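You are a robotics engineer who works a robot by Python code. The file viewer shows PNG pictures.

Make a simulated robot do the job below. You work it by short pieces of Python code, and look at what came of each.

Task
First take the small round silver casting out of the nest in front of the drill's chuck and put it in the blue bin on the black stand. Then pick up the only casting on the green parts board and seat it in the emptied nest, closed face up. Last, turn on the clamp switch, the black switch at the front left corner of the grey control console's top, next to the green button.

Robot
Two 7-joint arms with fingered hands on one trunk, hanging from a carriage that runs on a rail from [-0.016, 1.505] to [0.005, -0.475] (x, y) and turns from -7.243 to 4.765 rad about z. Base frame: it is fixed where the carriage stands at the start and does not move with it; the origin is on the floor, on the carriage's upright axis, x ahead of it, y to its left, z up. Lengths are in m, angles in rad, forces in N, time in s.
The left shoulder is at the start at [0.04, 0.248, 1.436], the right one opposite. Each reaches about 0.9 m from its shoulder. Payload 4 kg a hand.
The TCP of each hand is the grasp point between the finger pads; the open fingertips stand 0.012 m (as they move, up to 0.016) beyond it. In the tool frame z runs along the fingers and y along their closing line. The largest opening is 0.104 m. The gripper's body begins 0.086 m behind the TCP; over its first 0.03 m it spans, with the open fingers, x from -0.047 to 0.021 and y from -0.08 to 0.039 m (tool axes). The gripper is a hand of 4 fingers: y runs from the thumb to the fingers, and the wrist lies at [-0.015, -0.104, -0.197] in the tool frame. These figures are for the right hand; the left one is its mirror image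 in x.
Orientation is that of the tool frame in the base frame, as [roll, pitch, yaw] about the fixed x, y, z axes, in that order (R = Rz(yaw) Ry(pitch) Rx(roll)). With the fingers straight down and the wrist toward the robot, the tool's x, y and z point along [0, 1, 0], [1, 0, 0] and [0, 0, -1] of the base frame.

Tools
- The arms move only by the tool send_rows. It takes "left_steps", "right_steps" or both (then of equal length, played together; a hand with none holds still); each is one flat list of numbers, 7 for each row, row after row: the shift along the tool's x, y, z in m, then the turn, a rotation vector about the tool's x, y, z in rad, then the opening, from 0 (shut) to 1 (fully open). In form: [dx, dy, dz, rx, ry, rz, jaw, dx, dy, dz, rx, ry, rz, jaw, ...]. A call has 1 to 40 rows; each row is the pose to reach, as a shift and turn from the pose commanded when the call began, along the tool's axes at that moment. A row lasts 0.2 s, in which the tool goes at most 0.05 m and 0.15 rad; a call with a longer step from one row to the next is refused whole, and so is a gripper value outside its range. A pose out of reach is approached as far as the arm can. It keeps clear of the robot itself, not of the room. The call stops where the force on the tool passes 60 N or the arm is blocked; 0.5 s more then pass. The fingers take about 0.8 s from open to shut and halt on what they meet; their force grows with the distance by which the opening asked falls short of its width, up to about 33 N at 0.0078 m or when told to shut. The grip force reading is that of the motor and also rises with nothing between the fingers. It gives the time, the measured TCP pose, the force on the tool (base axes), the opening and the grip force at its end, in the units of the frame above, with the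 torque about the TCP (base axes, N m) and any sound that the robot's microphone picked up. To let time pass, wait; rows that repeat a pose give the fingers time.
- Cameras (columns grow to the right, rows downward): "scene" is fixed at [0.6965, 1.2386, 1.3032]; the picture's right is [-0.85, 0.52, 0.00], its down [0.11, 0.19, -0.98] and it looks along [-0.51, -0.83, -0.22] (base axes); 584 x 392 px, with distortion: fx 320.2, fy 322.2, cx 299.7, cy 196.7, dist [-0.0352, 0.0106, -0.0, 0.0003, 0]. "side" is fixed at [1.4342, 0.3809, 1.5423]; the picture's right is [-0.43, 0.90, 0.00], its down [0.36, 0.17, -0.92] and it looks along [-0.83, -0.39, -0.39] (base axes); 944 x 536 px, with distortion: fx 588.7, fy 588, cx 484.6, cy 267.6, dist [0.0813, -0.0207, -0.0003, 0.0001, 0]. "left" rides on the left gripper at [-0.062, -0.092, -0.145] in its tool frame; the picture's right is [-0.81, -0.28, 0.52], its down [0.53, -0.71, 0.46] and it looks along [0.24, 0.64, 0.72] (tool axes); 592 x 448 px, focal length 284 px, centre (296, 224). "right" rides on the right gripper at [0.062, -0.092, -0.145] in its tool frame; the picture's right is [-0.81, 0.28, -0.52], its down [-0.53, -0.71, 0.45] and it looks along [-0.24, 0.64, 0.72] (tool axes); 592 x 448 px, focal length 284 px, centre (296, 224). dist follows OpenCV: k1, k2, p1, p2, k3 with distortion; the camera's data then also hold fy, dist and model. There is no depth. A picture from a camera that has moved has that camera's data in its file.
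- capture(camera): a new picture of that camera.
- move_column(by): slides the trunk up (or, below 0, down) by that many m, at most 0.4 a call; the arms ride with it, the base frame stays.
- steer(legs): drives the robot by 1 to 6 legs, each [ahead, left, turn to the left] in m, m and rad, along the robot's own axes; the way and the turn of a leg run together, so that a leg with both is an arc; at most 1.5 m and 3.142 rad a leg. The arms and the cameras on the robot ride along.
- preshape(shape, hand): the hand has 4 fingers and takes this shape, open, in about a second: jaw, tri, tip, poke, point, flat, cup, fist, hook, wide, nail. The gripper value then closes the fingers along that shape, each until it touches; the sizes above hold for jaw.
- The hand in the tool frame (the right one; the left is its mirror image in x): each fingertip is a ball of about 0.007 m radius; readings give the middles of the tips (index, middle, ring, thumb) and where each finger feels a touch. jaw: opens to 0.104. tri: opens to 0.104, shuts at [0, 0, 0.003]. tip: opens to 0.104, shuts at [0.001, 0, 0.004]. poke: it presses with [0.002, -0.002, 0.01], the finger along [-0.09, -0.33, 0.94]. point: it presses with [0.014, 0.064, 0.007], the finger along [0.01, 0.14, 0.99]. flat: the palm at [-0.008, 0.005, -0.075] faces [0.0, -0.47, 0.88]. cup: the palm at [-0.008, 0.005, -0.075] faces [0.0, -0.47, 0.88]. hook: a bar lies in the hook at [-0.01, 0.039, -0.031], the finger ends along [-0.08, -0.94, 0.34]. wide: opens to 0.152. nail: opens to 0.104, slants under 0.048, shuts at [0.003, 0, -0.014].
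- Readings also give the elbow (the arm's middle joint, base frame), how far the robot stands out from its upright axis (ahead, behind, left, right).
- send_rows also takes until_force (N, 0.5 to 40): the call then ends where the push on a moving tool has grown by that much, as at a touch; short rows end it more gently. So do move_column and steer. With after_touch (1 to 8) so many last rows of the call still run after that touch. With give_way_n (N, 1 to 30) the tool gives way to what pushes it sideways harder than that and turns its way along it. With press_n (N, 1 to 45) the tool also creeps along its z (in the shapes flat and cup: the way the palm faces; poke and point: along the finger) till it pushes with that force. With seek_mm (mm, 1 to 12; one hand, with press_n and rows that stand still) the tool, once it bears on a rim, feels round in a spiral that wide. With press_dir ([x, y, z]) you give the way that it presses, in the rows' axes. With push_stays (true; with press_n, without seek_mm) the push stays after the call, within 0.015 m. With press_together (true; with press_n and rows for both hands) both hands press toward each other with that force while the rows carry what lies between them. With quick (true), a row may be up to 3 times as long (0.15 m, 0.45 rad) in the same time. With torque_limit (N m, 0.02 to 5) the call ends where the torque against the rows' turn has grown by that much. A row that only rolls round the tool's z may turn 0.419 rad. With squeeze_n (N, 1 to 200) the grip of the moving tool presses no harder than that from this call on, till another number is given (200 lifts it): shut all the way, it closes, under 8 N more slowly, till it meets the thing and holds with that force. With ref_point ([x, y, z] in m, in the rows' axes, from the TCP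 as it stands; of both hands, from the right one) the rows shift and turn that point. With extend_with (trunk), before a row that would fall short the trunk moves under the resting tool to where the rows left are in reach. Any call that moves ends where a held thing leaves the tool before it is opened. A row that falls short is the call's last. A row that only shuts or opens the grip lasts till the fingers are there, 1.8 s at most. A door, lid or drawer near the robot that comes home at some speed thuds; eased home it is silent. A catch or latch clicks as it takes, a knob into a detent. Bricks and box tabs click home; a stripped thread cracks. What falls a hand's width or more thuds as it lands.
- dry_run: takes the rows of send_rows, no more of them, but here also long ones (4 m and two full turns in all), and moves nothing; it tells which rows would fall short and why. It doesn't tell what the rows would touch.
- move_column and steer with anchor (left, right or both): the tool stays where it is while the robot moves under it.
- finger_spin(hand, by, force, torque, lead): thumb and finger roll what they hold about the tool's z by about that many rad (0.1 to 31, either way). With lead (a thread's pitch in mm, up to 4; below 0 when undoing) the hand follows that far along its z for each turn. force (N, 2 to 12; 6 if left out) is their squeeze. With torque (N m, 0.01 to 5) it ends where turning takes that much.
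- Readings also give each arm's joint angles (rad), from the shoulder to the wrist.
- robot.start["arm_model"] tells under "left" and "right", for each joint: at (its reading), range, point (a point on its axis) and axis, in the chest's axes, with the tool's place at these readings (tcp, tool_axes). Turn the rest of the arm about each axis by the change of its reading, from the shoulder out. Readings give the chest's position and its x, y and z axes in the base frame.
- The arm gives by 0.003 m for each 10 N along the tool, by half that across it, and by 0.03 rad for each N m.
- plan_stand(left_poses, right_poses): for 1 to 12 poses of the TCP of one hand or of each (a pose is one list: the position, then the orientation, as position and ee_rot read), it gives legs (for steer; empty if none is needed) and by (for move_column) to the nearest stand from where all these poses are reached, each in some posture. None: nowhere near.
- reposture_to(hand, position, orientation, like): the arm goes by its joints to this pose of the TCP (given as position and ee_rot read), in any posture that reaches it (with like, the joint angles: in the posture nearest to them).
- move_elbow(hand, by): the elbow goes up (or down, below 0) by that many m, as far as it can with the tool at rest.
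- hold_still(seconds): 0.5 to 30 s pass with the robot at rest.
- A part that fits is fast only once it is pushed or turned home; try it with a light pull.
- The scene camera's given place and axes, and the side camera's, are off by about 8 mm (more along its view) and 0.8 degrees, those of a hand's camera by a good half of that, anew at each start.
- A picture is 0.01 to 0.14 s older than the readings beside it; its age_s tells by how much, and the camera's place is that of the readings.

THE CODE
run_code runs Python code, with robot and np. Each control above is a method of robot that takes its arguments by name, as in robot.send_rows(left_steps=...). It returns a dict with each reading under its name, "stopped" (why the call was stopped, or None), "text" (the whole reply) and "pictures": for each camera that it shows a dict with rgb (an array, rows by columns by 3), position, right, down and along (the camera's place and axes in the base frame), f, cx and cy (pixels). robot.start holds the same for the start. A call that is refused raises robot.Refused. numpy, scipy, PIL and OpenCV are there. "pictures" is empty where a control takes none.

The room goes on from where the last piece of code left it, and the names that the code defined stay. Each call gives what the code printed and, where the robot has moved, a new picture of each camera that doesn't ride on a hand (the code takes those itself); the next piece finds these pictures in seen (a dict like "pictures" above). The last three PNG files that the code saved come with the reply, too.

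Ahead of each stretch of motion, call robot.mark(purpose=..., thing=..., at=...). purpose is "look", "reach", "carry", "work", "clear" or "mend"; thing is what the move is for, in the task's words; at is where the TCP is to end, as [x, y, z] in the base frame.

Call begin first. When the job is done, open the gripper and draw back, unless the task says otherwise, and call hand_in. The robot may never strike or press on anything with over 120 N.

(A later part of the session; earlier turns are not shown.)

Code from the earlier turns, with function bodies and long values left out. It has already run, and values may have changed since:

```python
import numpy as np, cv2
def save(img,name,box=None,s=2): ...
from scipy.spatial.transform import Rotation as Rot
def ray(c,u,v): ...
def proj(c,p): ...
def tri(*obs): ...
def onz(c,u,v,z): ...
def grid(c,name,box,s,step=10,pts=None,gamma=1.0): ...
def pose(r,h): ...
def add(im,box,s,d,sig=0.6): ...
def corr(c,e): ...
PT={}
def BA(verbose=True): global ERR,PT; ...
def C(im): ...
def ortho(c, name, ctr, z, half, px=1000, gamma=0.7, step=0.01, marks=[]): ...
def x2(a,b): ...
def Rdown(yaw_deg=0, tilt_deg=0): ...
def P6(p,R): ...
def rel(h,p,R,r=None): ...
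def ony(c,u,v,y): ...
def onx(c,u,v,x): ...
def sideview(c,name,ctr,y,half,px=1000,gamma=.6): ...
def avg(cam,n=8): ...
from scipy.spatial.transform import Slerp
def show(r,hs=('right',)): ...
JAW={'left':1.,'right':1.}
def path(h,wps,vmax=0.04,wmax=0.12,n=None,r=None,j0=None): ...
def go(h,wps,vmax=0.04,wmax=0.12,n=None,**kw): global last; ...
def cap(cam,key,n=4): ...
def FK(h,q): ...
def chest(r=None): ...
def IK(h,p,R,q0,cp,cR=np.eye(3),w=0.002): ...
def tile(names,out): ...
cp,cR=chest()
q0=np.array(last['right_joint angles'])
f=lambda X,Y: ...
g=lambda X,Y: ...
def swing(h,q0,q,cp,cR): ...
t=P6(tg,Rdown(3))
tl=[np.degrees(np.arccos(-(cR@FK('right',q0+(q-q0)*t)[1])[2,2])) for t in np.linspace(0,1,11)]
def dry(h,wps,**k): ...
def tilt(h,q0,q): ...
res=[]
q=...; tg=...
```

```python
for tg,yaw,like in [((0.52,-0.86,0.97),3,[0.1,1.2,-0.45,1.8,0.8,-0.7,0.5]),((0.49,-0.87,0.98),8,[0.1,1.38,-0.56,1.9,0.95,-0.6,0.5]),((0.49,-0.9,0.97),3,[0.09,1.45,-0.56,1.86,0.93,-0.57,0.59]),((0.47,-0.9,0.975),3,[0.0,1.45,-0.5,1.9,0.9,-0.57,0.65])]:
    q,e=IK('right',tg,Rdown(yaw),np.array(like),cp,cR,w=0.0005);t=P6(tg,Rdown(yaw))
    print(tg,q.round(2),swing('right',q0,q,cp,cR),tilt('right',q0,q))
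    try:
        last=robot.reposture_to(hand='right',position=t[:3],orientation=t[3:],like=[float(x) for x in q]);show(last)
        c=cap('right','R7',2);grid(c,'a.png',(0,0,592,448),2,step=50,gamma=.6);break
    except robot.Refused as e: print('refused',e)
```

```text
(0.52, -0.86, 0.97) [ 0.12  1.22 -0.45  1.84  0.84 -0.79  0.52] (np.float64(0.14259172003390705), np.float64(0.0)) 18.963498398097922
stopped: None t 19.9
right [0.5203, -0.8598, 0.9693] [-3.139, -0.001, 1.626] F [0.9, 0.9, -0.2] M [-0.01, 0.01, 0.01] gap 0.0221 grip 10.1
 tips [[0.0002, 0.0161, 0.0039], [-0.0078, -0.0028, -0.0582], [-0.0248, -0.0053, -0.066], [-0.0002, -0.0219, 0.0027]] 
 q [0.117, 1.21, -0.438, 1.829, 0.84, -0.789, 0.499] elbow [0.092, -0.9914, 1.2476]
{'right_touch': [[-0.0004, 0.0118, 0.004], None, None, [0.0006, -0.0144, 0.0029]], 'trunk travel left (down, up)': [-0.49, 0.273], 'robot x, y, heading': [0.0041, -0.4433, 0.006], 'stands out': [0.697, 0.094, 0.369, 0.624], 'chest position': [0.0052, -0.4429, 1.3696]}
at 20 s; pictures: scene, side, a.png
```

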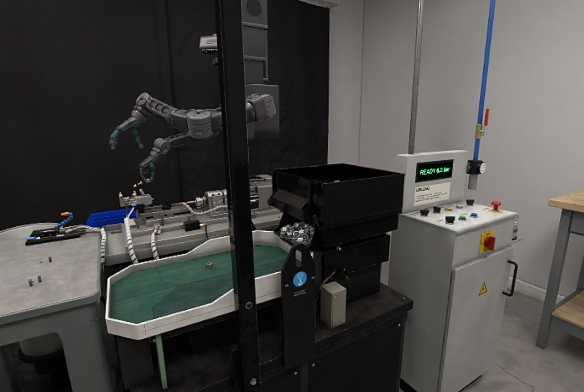

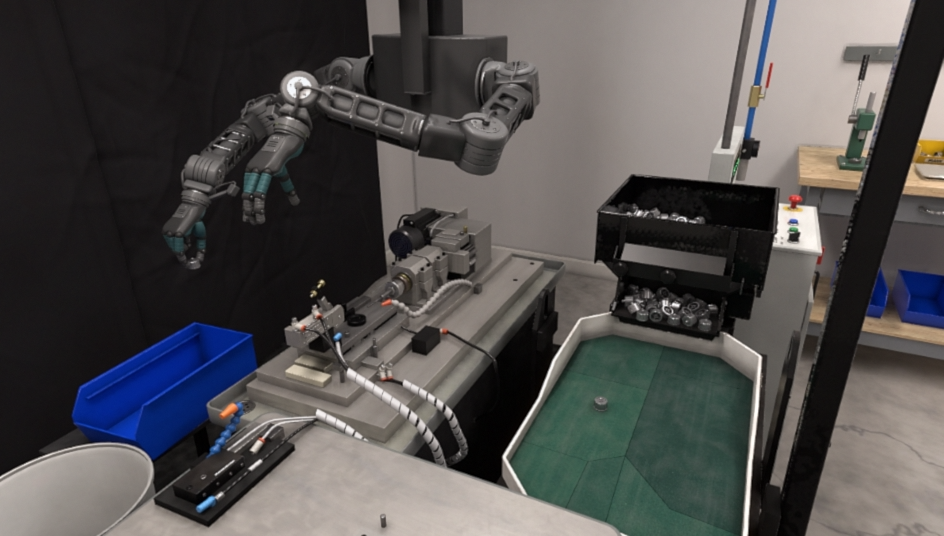

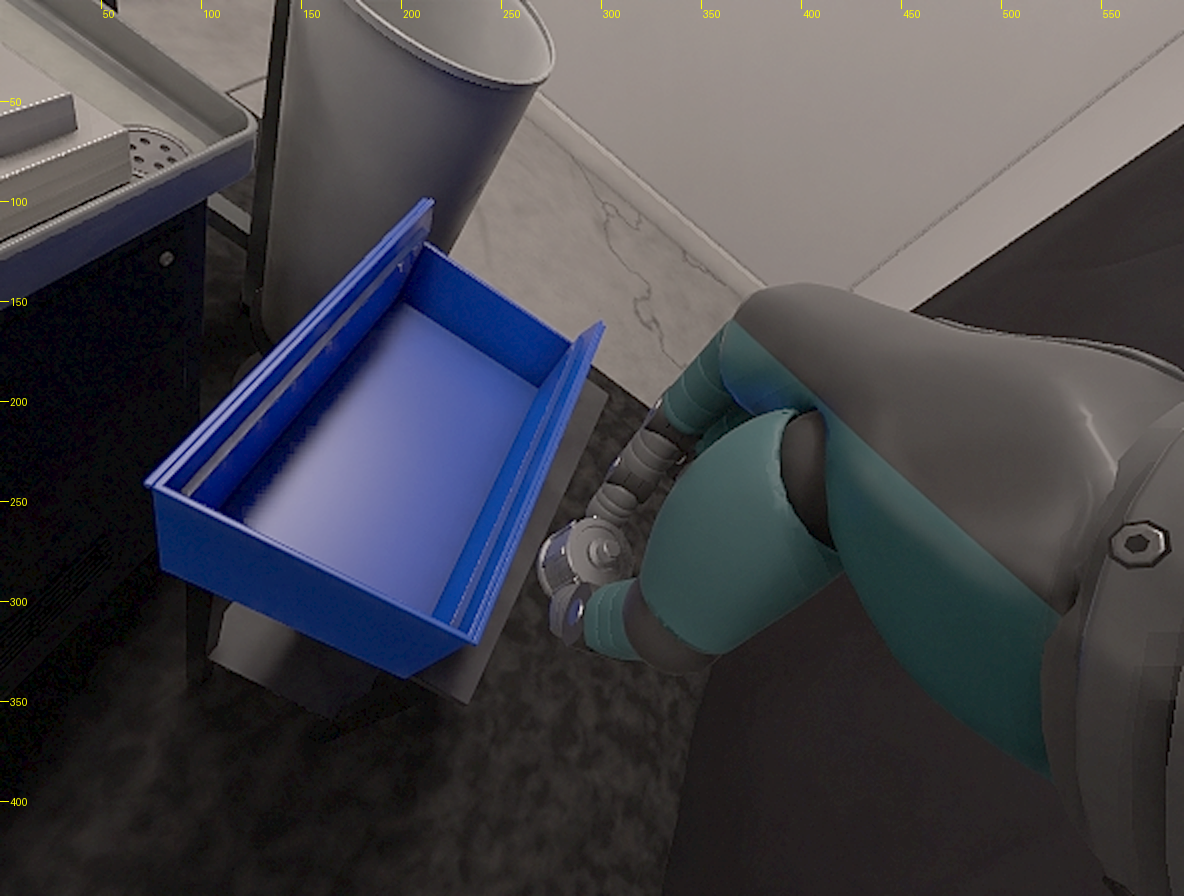

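```python
last=robot.move_column(by=-0.09);show(last,('right','left'))
wps=[((0.62,-0.805,0.865),Rdown(3),0),((0.658,-0.792,0.80),Rdown(3),0),((0.66,-0.792,0.712),Rdown(3),0)]
t=dry('right',wps+[((0.66,-0.792,0.675),Rdown(3),0)]);print(t)
if t.startswith('every'):
    go('right',wps,vmax=0.032)
    c=cap('right','R8',2);grid(c,'a.png',(0,0,592,448),2,step=50,gamma=.6)
    s1=cap('side','sd8',2);grid(s1,'b.png',(40,220,340,480),4,gamma=.55,step=20)
```

```text
stopped: None t 21.6
right [0.5206, -0.8601, 0.8812] [-3.14, -0.001, 1.626] F [0.8, 0.0, -0.6] M [0.01, -0.02, 0.0] gap 0.0221 grip 9.5
 tips [[0.0002, 0.0161, 0.0039], [-0.0078, -0.0028, -0.0582], [-0.0248, -0.0053, -0.066], [-0.0002, -0.0219, 0.0027]] 
 q [0.12, 1.218, -0.442, 1.834, 0.843, -0.789, 0.506] elbow [0.0903, -0.9912, 1.1553]
left [0.6275, -0.461, 1.1034] [3.141, -0.001, 1.578] F [-0.5, -1.2, 0.5] M [0.02, 0.01, 0.01] gap 0.1037 grip 0.2
 tips [[-0.0059, 0.0579, 0.0025], [0.0114, 0.0583, 0.0039], [0.0282, 0.0601, -0.0002], [-0.0002, -0.0585, 0.0024]] 
 q [1.3, 0.227, -1.171, 1.485, 0.682, -1.58, 1.066] elbow [0.356, -0.1468, 1.2033]
{'right_touch': [[0.0002, 0.0127, 0.0042], None, None, [0.0003, -0.015, 0.0026]], 'trunk travel left (down, up)': [-0.4, 0.363], 'robot x, y, heading': [0.0041, -0.4433, 0.006], 'stands out': [0.697, 0.094, 0.369, 0.624], 'chest position': [0.0055, -0.4446, 1.2773]}
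every row is in reach
stopped: None t 24.2
right [0.6615, -0.7922, 0.7118] [3.137, 0.001, 1.618] F [-0.2, -0.2, -1.3] M [0.01, -0.01, -0.05] gap 0.0221 grip 10.1
 tips [[0.0002, 0.0161, 0.0039], [-0.0078, -0.0028, -0.0582], [-0.0248, -0.0053, -0.066], [-0.0002, -0.0219, 0.0027]] 
 q [0.595, 0.496, -0.675, 0.855, 0.695, -0.585, 0.12] elbow [0.2323, -0.8263, 1.0464]
{'right_touch': [[-0.0001, 0.0123, 0.0035], None, None, [0.0006, -0.015, 0.0029]], "right joints allow a turn about the tool's z of": [1.222, -0.175], 'trunk travel left (down, up)': [-0.4, 0.363], 'robot x, y, heading': [0.0041, -0.4433, 0.006], 'stands out': [0.697, 0.094, 0.369, 0.464], 'chest position': [0.0053, -0.4446, 1.2773]}
at 24 s; pictures: scene, side, a.png, b.png
```

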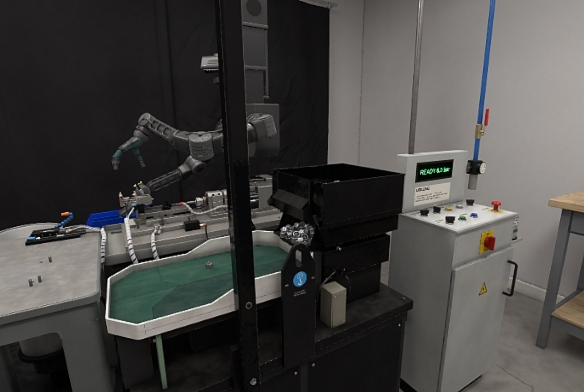

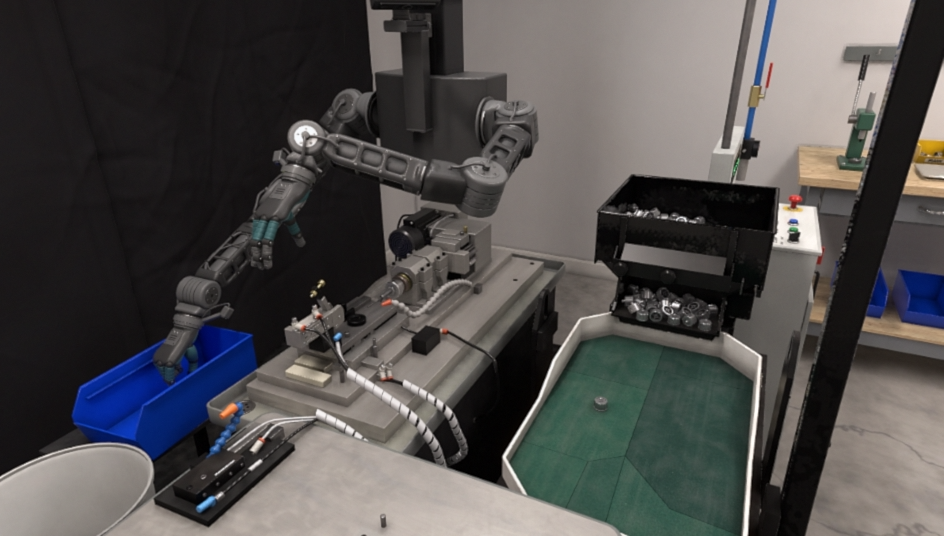

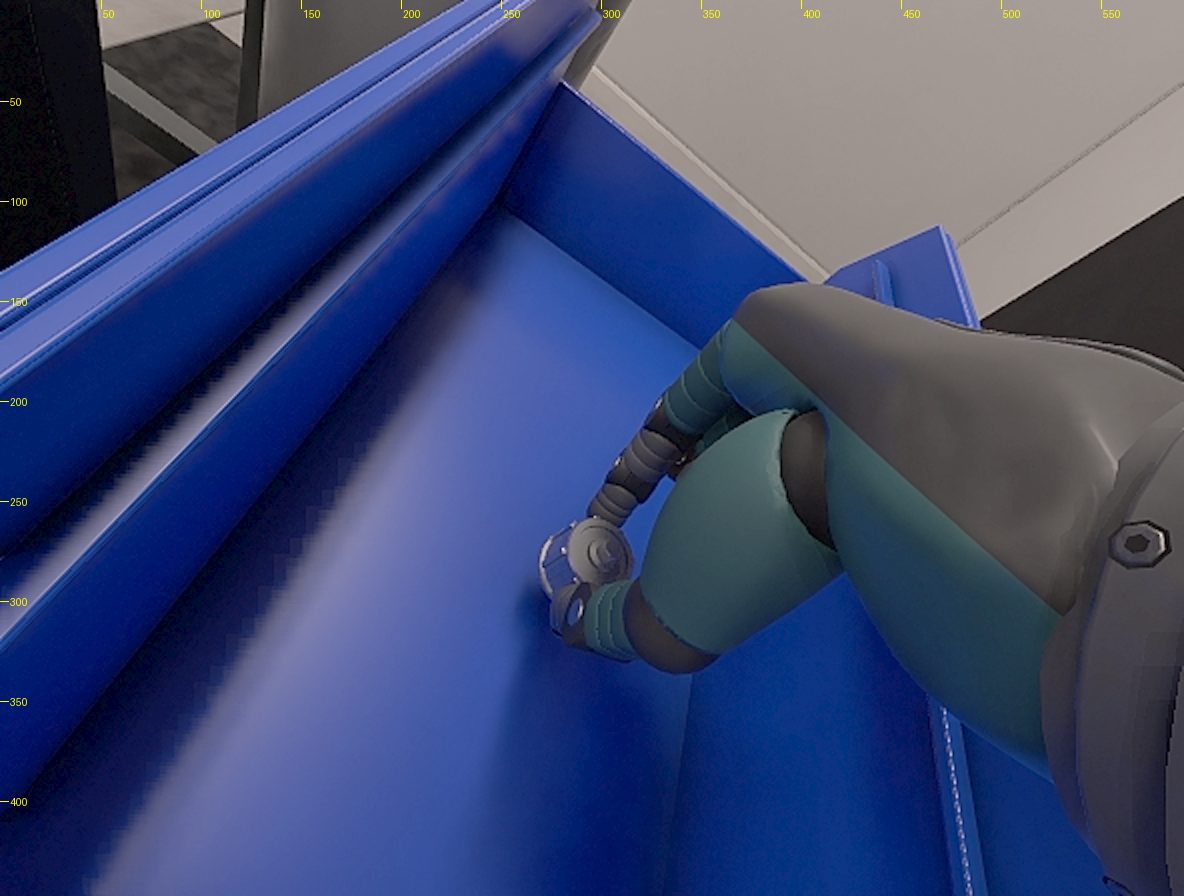

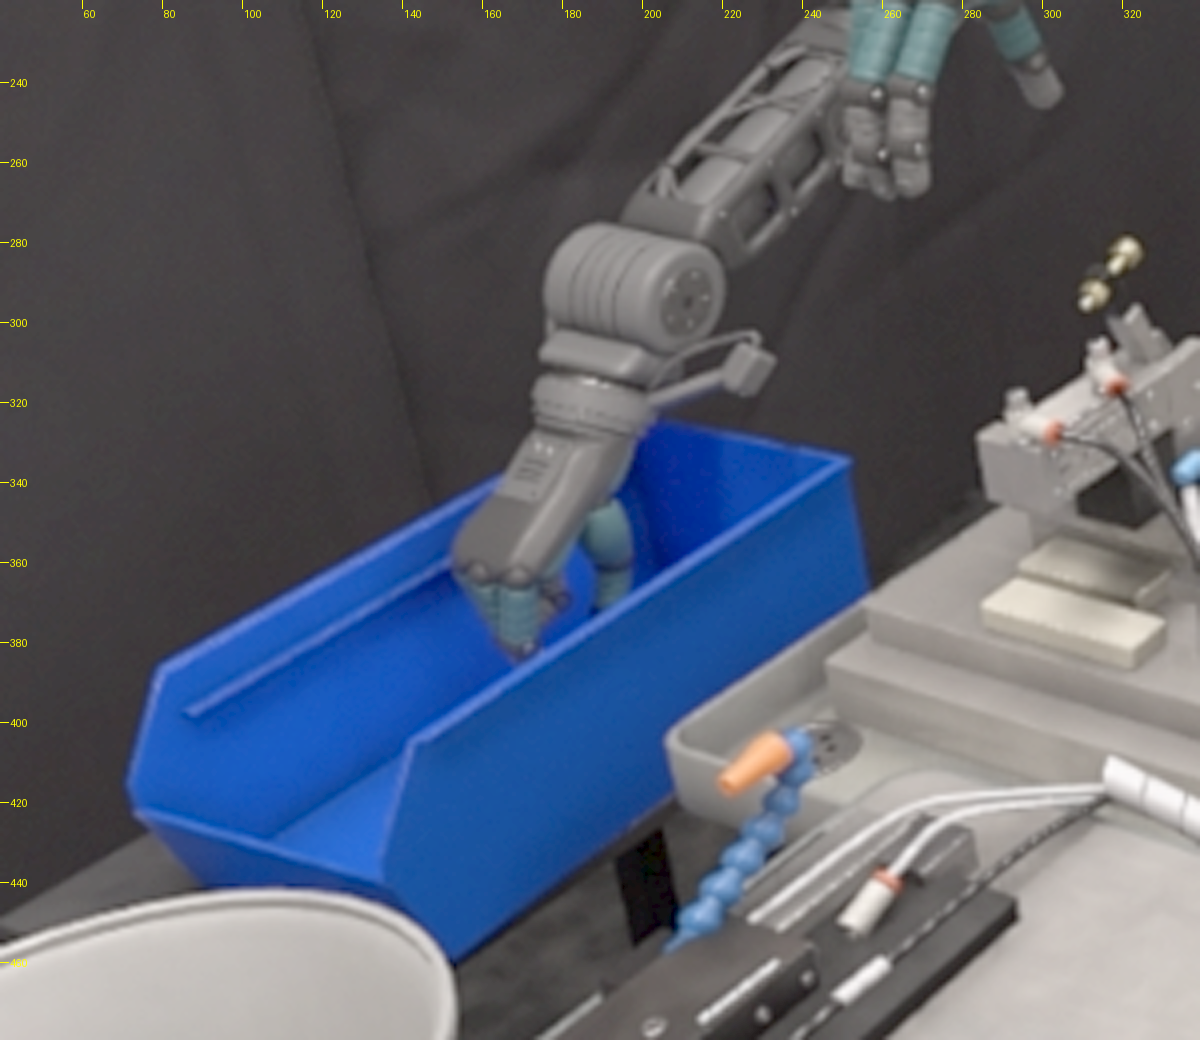

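```python
print('floor corner',tri((C('R8'),503/2-.5,206/2-.5),(C('R6'),486/2-.5,338/2-.5)))
rows=[]
for i in range(1,11): rows+=[0,0,0.004*i,0,0,0,0]
last=robot.send_rows(right_steps=rows,until_force=3);show(last)
c=cap('right','R9',2);grid(c,'a.png',(190,200,380,380),5,gamma=.6)
```

```text
floor corner (array([ 0.8377, -0.6903,  0.6717]), [0.0015, 0.0015])
stopped: stopped in row 8 (right hand): the force on the tool changed by as much as was asked; the commanded pose now lies on the row's line, as far along as the tool got t 26.3
right [0.6601, -0.7923, 0.6882] [3.139, 0.001, 1.618] F [-0.8, -0.8, 2.0] M [0.02, -0.03, 0.01] gap 0.0222 grip 9.8
 tips [[0.0006, 0.0152, 0.0042], [-0.0084, -0.0021, -0.0585], [-0.0244, -0.0035, -0.0664], [-0.0002, -0.0219, 0.0027]] 
 q [0.618, 0.445, -0.681, 0.728, 0.738, -0.513, 0.042] elbow [0.2398, -0.8135, 1.0439]
{'right_touch': [[-0.0001, 0.0111, 0.0042], None, None, [0.0006, -0.0142, 0.0029]], "right joints allow a turn about the tool's z of": [1.047, 0.0], 'trunk travel left (down, up)': [-0.4, 0.363], 'robot x, y, heading': [0.0041, -0.4433, 0.006], 'stands out': [0.697, 0.094, 0.369, 0.449], 'chest position': [0.0053, -0.4447, 1.2773], 'stopped in row 8 (right hand)': "the force on the tool changed by as much as was asked; the commanded pose now lies on the row's line, as far along as the tool got"}
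at 26 s; pictures: scene, side, a.png
```

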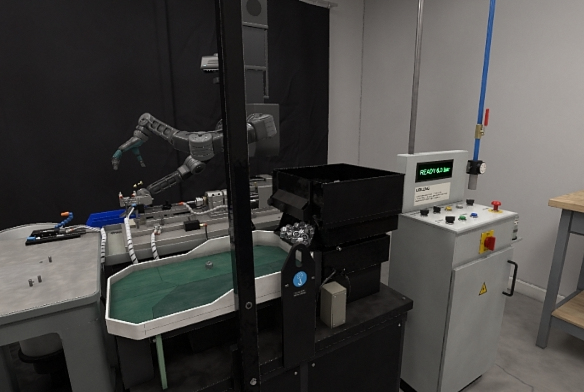

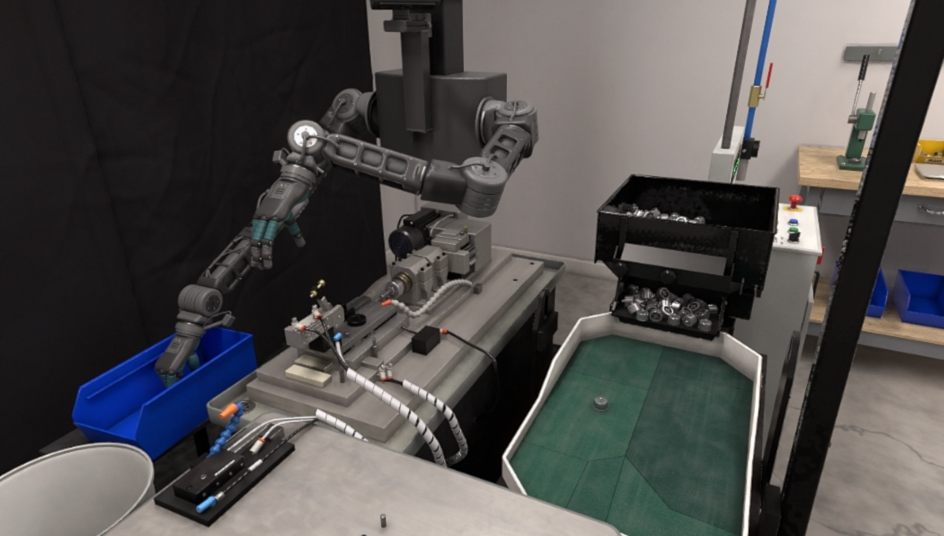

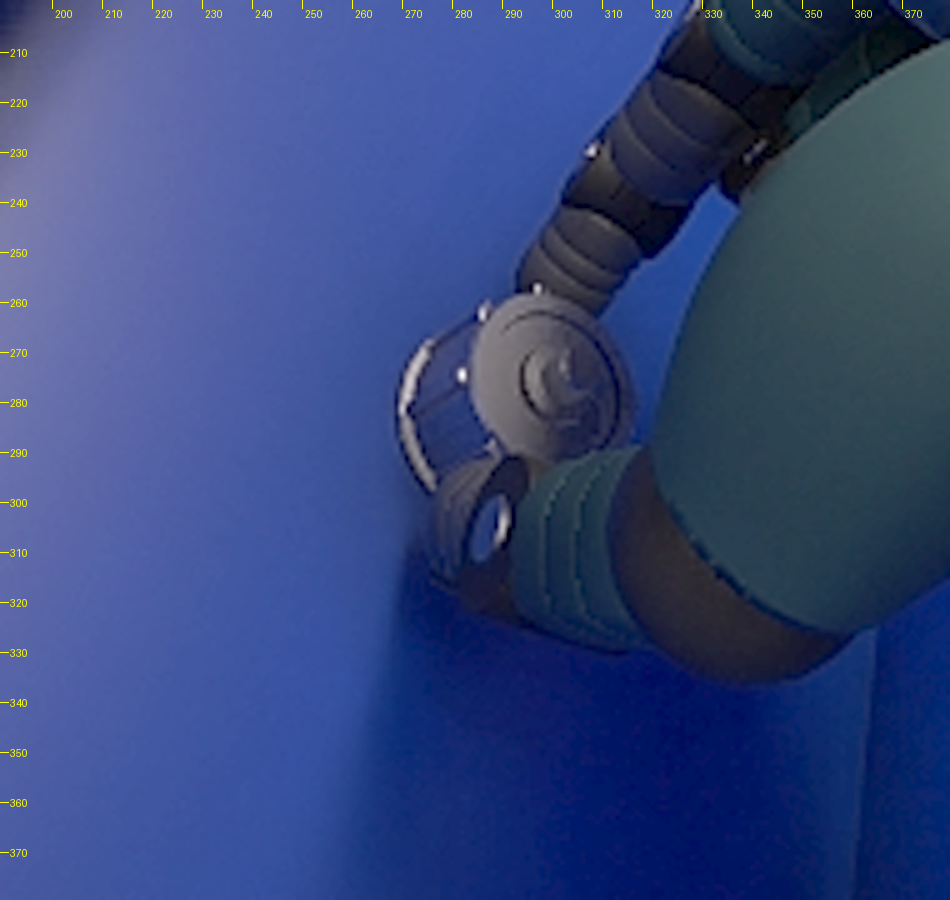

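```python
robot.mark(purpose='clear',thing='casting in the blue bin',at=[0.46,-0.72,0.875])
p,R=pose(last,'right')
rows=[0,0,0,0,0,0,0.42, 0,0,-0.003,0,0,0,0.42]
rows2=path('right',[((0.658,-0.792,0.74),Rdown(3),.42),((0.645,-0.788,0.825),Rdown(4),.42),((0.56,-0.76,0.868),Rdown(10),.42),((0.46,-0.72,0.875),Rdown(18),.42)],vmax=0.038,j0=.42)
print(robot.dry_run(right_steps=rows+rows2)['text'])
last=robot.send_rows(right_steps=rows+rows2);JAW['right']=.42;show(last)
c=cap('right','R10',2);grid(c,'a.png',(0,0,592,448),2,step=50,gamma=.6)
```

```text
every row is in reach
right fingertips at the last pose, as now bent (base frame): [[0.475, -0.715, 0.872], [0.46, -0.729, 0.935], [0.464, -0.746, 0.942], [0.44, -0.727, 0.873]]
stopped: None t 30.4
right [0.4588, -0.7226, 0.8762] [-3.138, 0.001, 1.886] F [0.2, -0.2, 0.7] M [0.0, 0.01, -0.04] gap 0.0436 grip 0.0
 tips [[-0.0007, 0.0288, 0.004], [-0.0079, -0.0032, -0.0467], [-0.0251, -0.0065, -0.055], [0.0001, -0.0301, 0.0031]] 
 q [0.059, 1.112, -0.497, 2.114, 0.66, -0.895, 0.513] elbow [0.0847, -0.9807, 1.1247]
{"right joints allow a turn about the tool's z of": [1.571, -3.491], 'trunk travel left (down, up)': [-0.4, 0.363], 'robot x, y, heading': [0.0041, -0.4433, 0.006], 'stands out': [0.697, 0.094, 0.369, 0.615], 'chest position': [0.0055, -0.4447, 1.278]}
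at 30 s; pictures: scene, side, a.png
```

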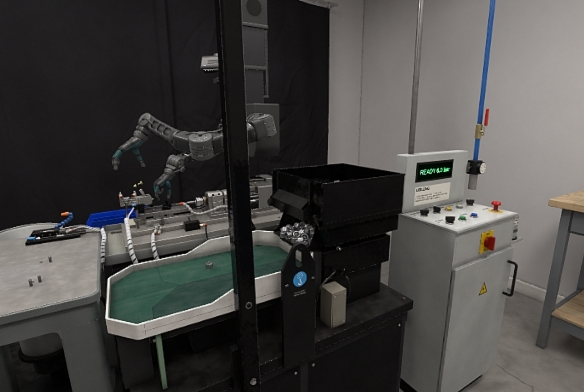

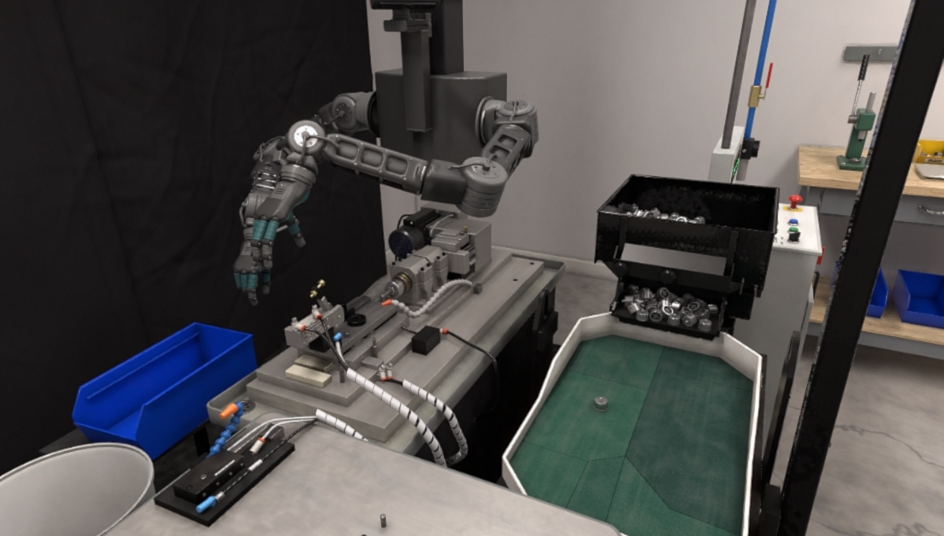

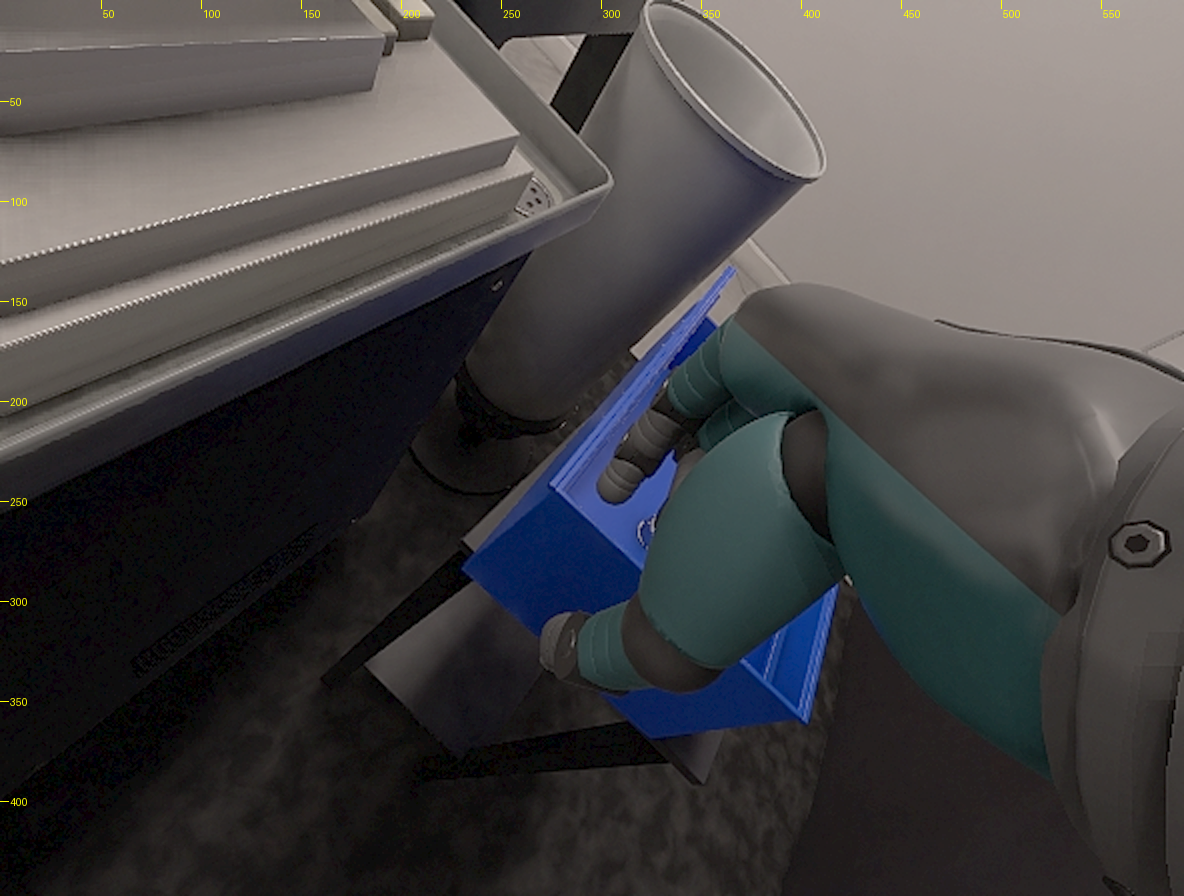

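```python
robot.mark(purpose='reach',thing='casting on the green parts board',at=[0.436,0.159,0.811])
last=robot.move_column(by=0.14);show(last)
c=cap('right','R11',2);grid(c,'a.png',(200,150,450,400),4,step=50,gamma=.6)
last=robot.steer(legs=[[-0.002,0.46,0.0]]);show(last,('right','left'))
c=cap('right','R12',3);grid(c,'b.png',(0,0,592,448),2,step=50,gamma=.7,pts=proj(c,[PT['nub2']]))
```

```text
stopped: None t 32.6
right [0.4599, -0.7217, 1.0143] [-3.138, 0.001, 1.886] F [-0.3, -0.3, -0.4] M [-0.01, 0.0, -0.02] gap 0.0436 grip 0.1
 tips [[-0.0007, 0.0288, 0.004], [-0.0079, -0.0032, -0.0467], [-0.0251, -0.0065, -0.055], [0.0001, -0.0301, 0.0031]] 
 q [0.068, 1.119, -0.506, 2.115, 0.661, -0.894, 0.518] elbow [0.0854, -0.9778, 1.2612]
{'trunk travel left (down, up)': [-0.54, 0.223], 'robot x, y, heading': [0.0041, -0.4433, 0.006], 'stands out': [0.697, 0.094, 0.369, 0.616], 'chest position': [0.0058, -0.4445, 1.4165]}
stopped: None t 35.4
right [0.4548, -0.2768, 1.0164] [-3.138, 0.001, 1.886] F [-0.1, 0.0, 0.4] M [0.02, -0.02, 0.03] gap 0.0436 grip 0.2
 tips [[-0.0007, 0.0288, 0.004], [-0.0079, -0.0032, -0.0467], [-0.0251, -0.0065, -0.055], [0.0001, -0.0301, 0.0031]] 
 q [0.068, 1.121, -0.506, 2.117, 0.663, -0.895, 0.52] elbow [0.0826, -0.5318, 1.2644]
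left [0.6216, -0.0148, 1.2412] [3.141, -0.001, 1.578] F [-0.2, 0.3, 0.8] M [0.01, 0.0, -0.02] gap 0.1037 grip 0.0
 tips [[-0.0059, 0.0579, 0.0025], [0.0114, 0.0583, 0.0039], [0.0282, 0.0601, -0.0002], [-0.0002, -0.0585, 0.0024]] 
 q [1.299, 0.225, -1.166, 1.485, 0.679, -1.581, 1.063] elbow [0.3518, 0.2959, 1.3407]
{'trunk travel left (down, up)': [-0.539, 0.224], 'robot x, y, heading': [-0.0, -0.0025, 0.004], 'stands out': [0.697, 0.094, 0.368, 0.616], 'chest position': [-0.0003, 0.0001, 1.4154]}
at 35 s; pictures: scene, side, a.png, b.png
```

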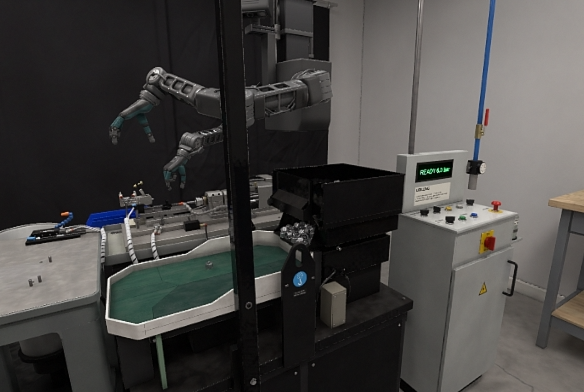

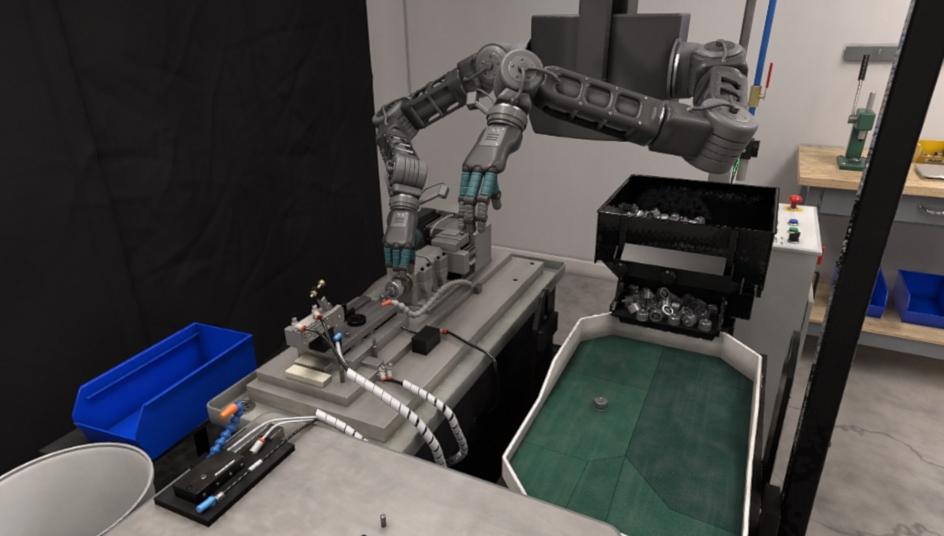

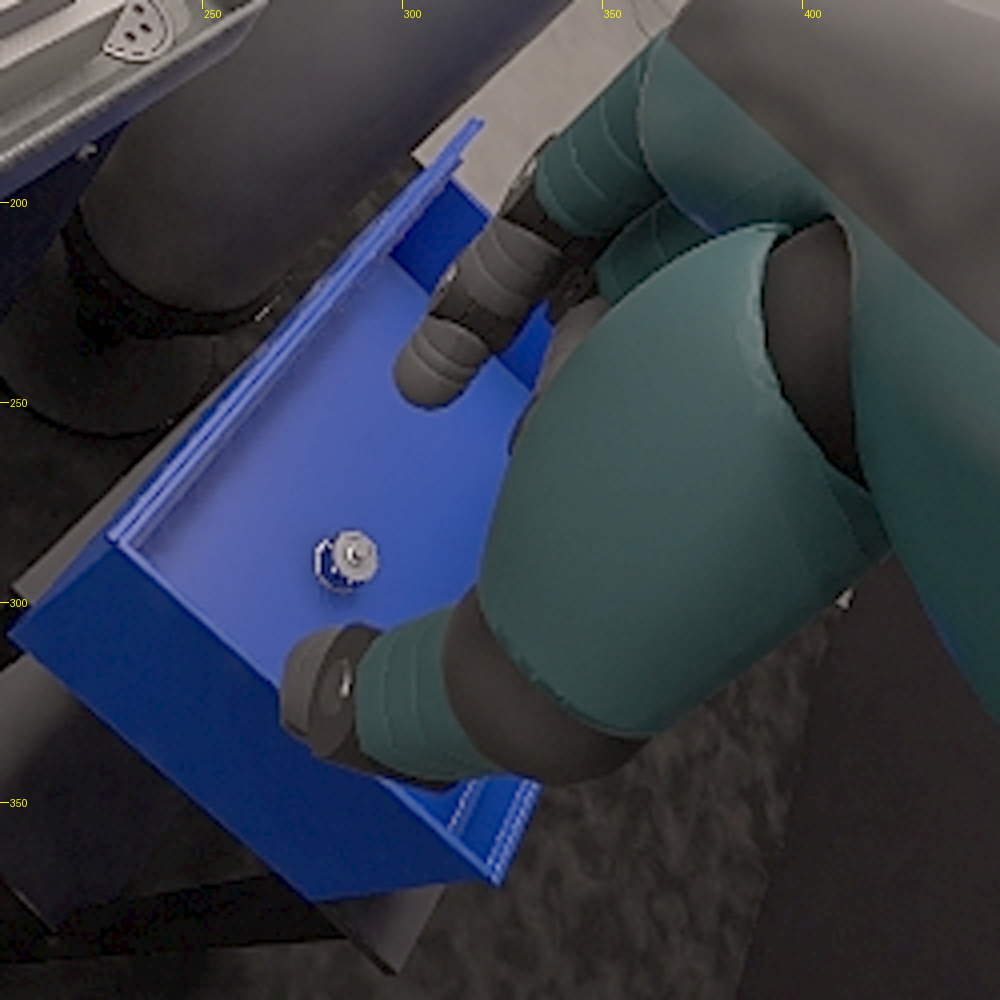

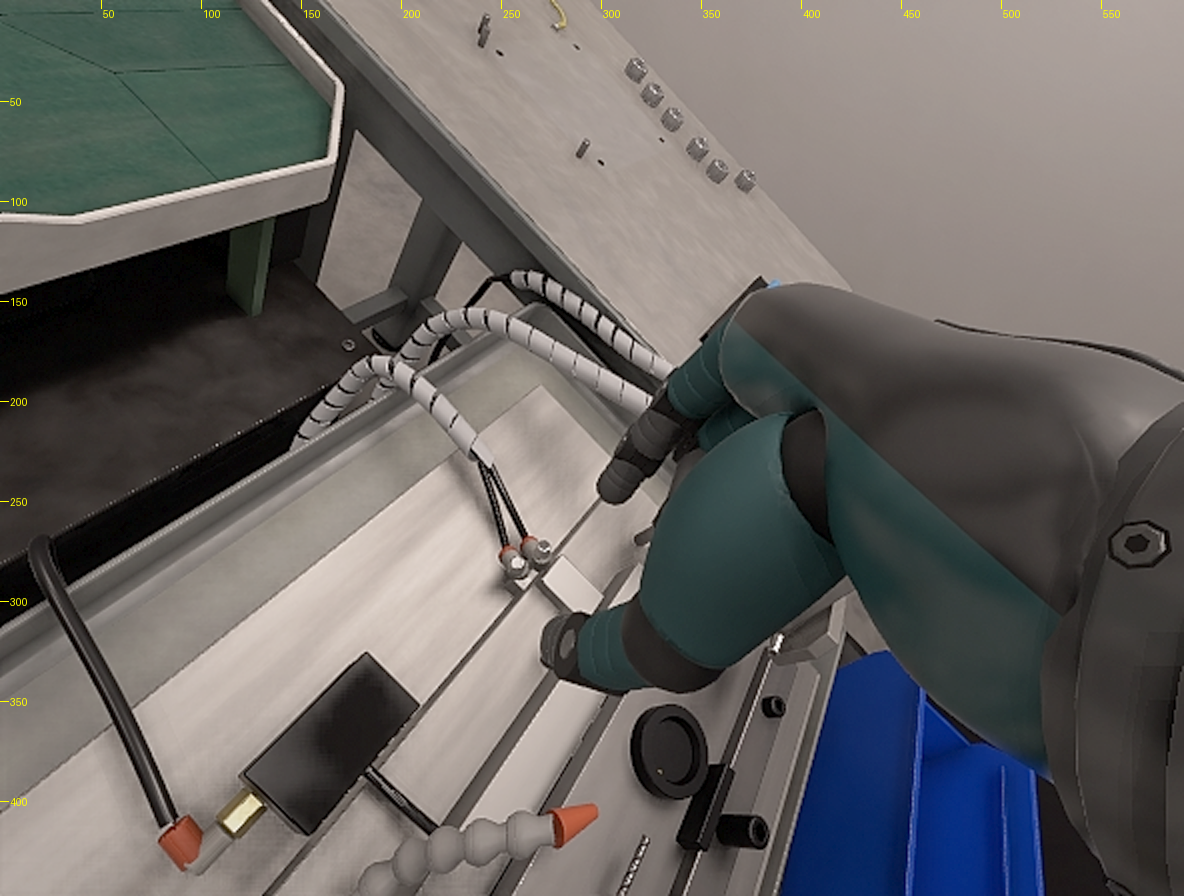

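```python
wps=[((0.443,-0.05,0.98),Rdown(24),.42),((0.436,0.115,0.925),Rdown(29),.42),((0.435,0.157,0.875),Rdown(30),.42)]
t=dry('right',wps+[((0.436,0.159,0.805),Rdown(30),.42)]);print(t)
if t.startswith('every'):
    go('right',wps,vmax=0.042)
    c=cap('right','R13',4);grid(c,'a.png',(0,0,592,448),2,step=50,gamma=.7,pts=proj(c,[PT[k] for k in ['nub2','cross','rim1','rim2','rim3','rim4']]))
    ortho(c,'b.png',PT['nub2'],0.812,0.03,marks=[(*PT['nub2'][:2],.012)],step=.005,gamma=.6)
    grid(c,'c.png',(215,250,315,350),10,gamma=.6)
```

```text
every row is in reach
stopped: None t 38.8
right [0.4339, 0.1576, 0.8737] [-3.138, 0.001, 2.094] F [-0.1, -0.1, 0.3] M [-0.01, 0.04, -0.01] gap 0.0436 grip 0.0
 tips [[-0.0007, 0.0288, 0.004], [-0.0079, -0.0032, -0.0467], [-0.0251, -0.0065, -0.055], [0.0001, -0.0301, 0.0031]] 
 q [0.365, -0.037, -1.086, 1.306, -0.072, -0.976, 0.654] elbow [0.1687, -0.2058, 1.1213]
{"right joints allow a turn about the tool's z of": [0.349, -1.745], 'trunk travel left (down, up)': [-0.539, 0.224], 'robot x, y, heading': [-0.0, -0.002, 0.004], 'stands out': [0.697, 0.094, 0.368, 0.314], 'chest position': [-0.0001, 0.0013, 1.418]}
at 39 s; pictures: scene, side, a.png, b.png, c.png
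```

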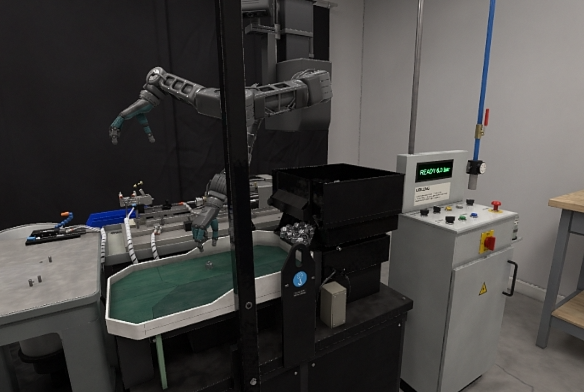

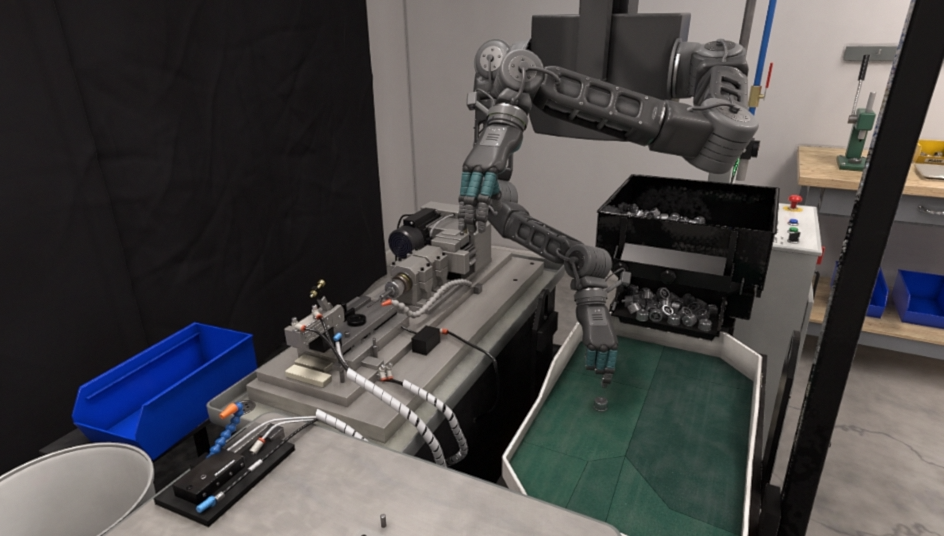

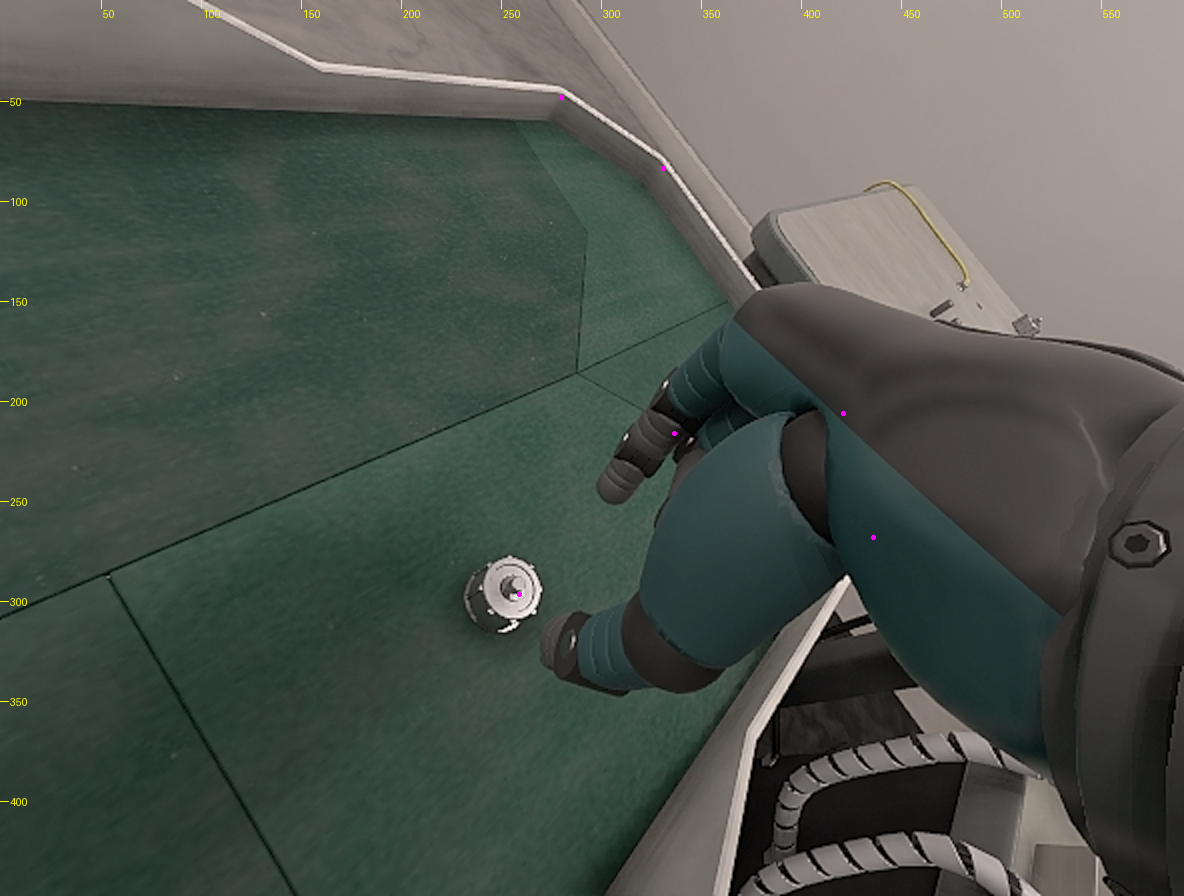

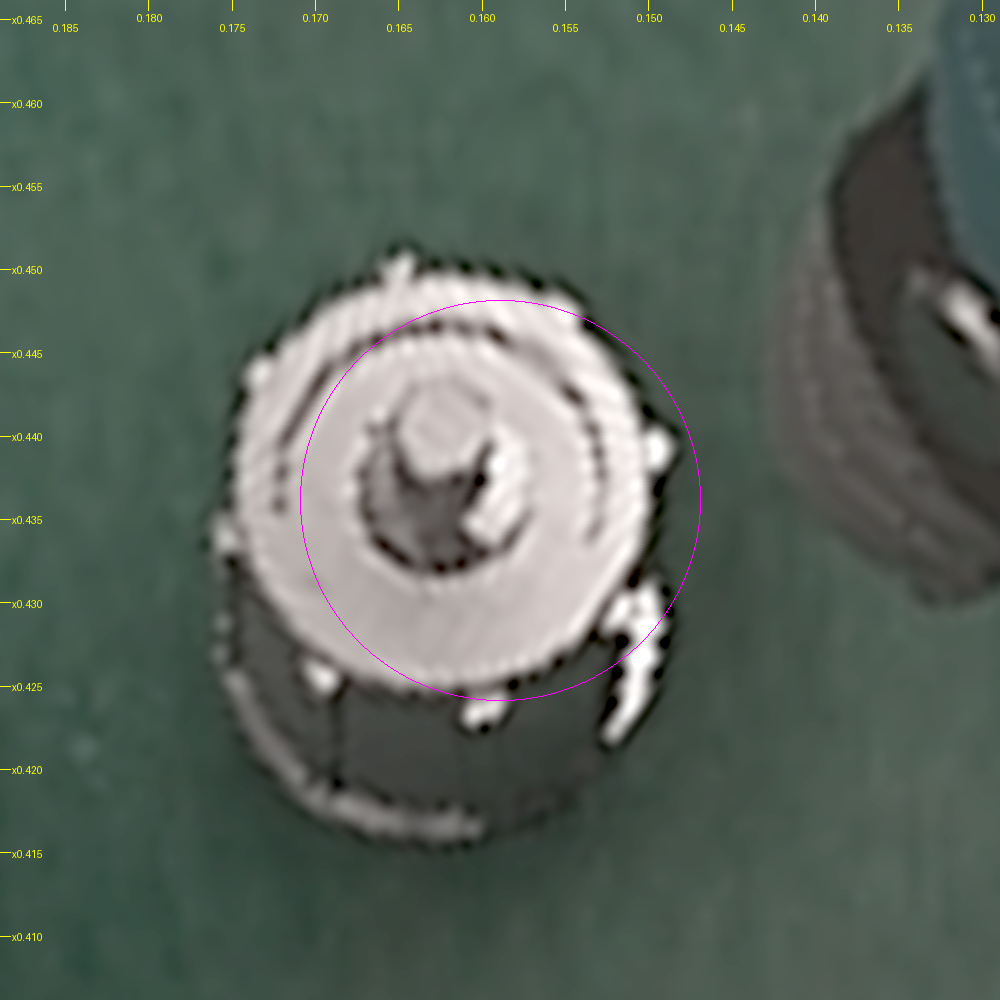

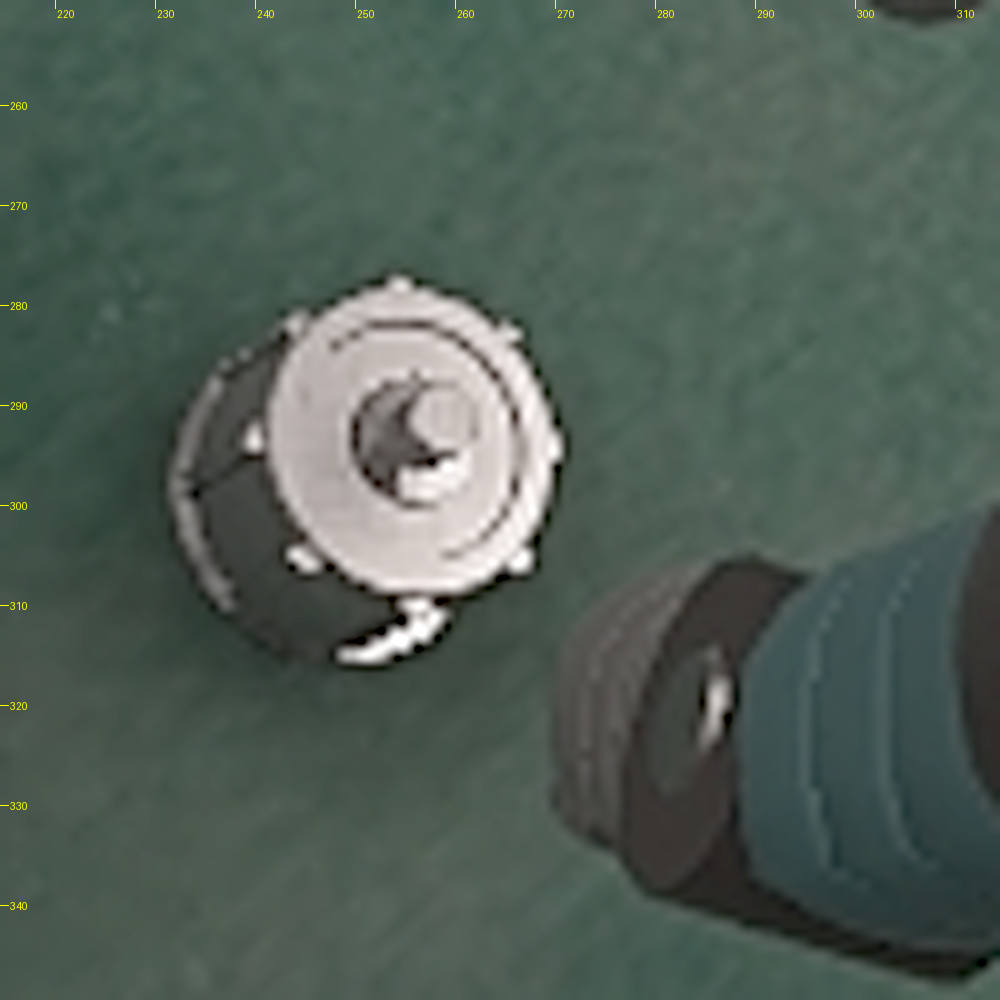

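```python
add('R13',(215,250),10,dict(nub2=(444,416),ctop2=(412,440)),.4)
add('R13',(0,0),2,dict(rim4=(562,90),rim3=(664,160),cross2=(577,373),cross3=(108,573)),.7)
add('sd',(480,150),3,dict(cross2=(437,916),cross3=(501,721)),.7)
add('sc',(10,170),6,dict(cross2=(1008,693)),.8)
add('sd',(575,380),18,dict(ctop2=(468,372)),.5)
add('R12',(0,0),2,dict(cross=(118,72),rim1=(333,160),rim2=(340,88),pin1=(586,141),hA=(601,162),hB=(500,53),bpp=(367,653),bpm=(419,706),bmm=(308,834),bmp=(242,775),bolt=(349,345),pl1=(541,386),scr2=(777,704),bpin=(660,772),ring=(672,750)),.7)
add('R5',(190,220),6,dict(scr1=(419,143),post=(55,111),bpin=(234,558),ring=(293,491)),.5)
add('R3',(220,190),6,dict(ctop=(481,493),nub=(515,472),post=(137,48)),.6)
BA()
for k in ['nub','ctop','ring','bpin','nub2','ctop2','cross','cross2','cross3','sw']: print(k,PT[k].round(4))
c=C('R13')
for z in (0.811,0.813,0.815): print(z,onz(c,215+41.2-.5,250+44-.5,z))
ortho(C('R13'),'t1.png',PT['ctop2'],PT['ctop2'][2],0.02,px=600,marks=[(*PT['ctop2'][:2],.012)],step=.005,gamma=.8)
ortho(C('R1'),'t2.png',PT['ctop'],PT['ctop'][2],0.02,px=600,marks=[(*PT['ctop'][:2],.012)],step=.005,gamma=.8)
ortho(C('R3'),'t3.png',PT['ctop'],PT['ctop'][2],0.02,px=600,marks=[(*PT['ctop'][:2],.012)],step=.005,gamma=.5)
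tile(['t1.png','t2.png','t3.png'],'a.png')
```

```text
scene [ 0.0015  0.0026  0.0031 -0.0106 -0.0148  0.0014]
side [ 0.0016  0.0023 -0.0053 -0.0054 -0.004   0.005 ]
right [-0.0037 -0.0007  0.0004 -0.0087  0.0068  0.0027]
left [ 0.0025 -0.0024  0.0051  0.0014  0.0041 -0.0006]
rms 0.6136699657393178 [('sd', 'cross3', array([ 2.5, -0.3])), ('R0', 'drain', array([-2.5,  0.3]))]
nub [ 0.4881 -0.399   0.9193]
ctop [ 0.4887 -0.3993  0.9124]
ring [ 0.49   -0.3996  0.8946]
bpin [ 0.4767 -0.3989  0.8942]
nub2 [0.4378 0.1633 0.8163]
ctop2 [0.4373 0.1632 0.8108]
cross [0.6005 0.1833 0.7949]
cross2 [0.5568 0.2419 0.7948]
cross3 [0.3326 0.2395 0.7932]
sw [-0.4537  0.4873  0.9233]
0.811 [0.4372 0.1631 0.811 ]
0.813 [0.4361 0.1632 0.813 ]
0.815 [0.435  0.1632 0.815 ]
at 39 s; pictures: t2.png, t3.png, a.png
```

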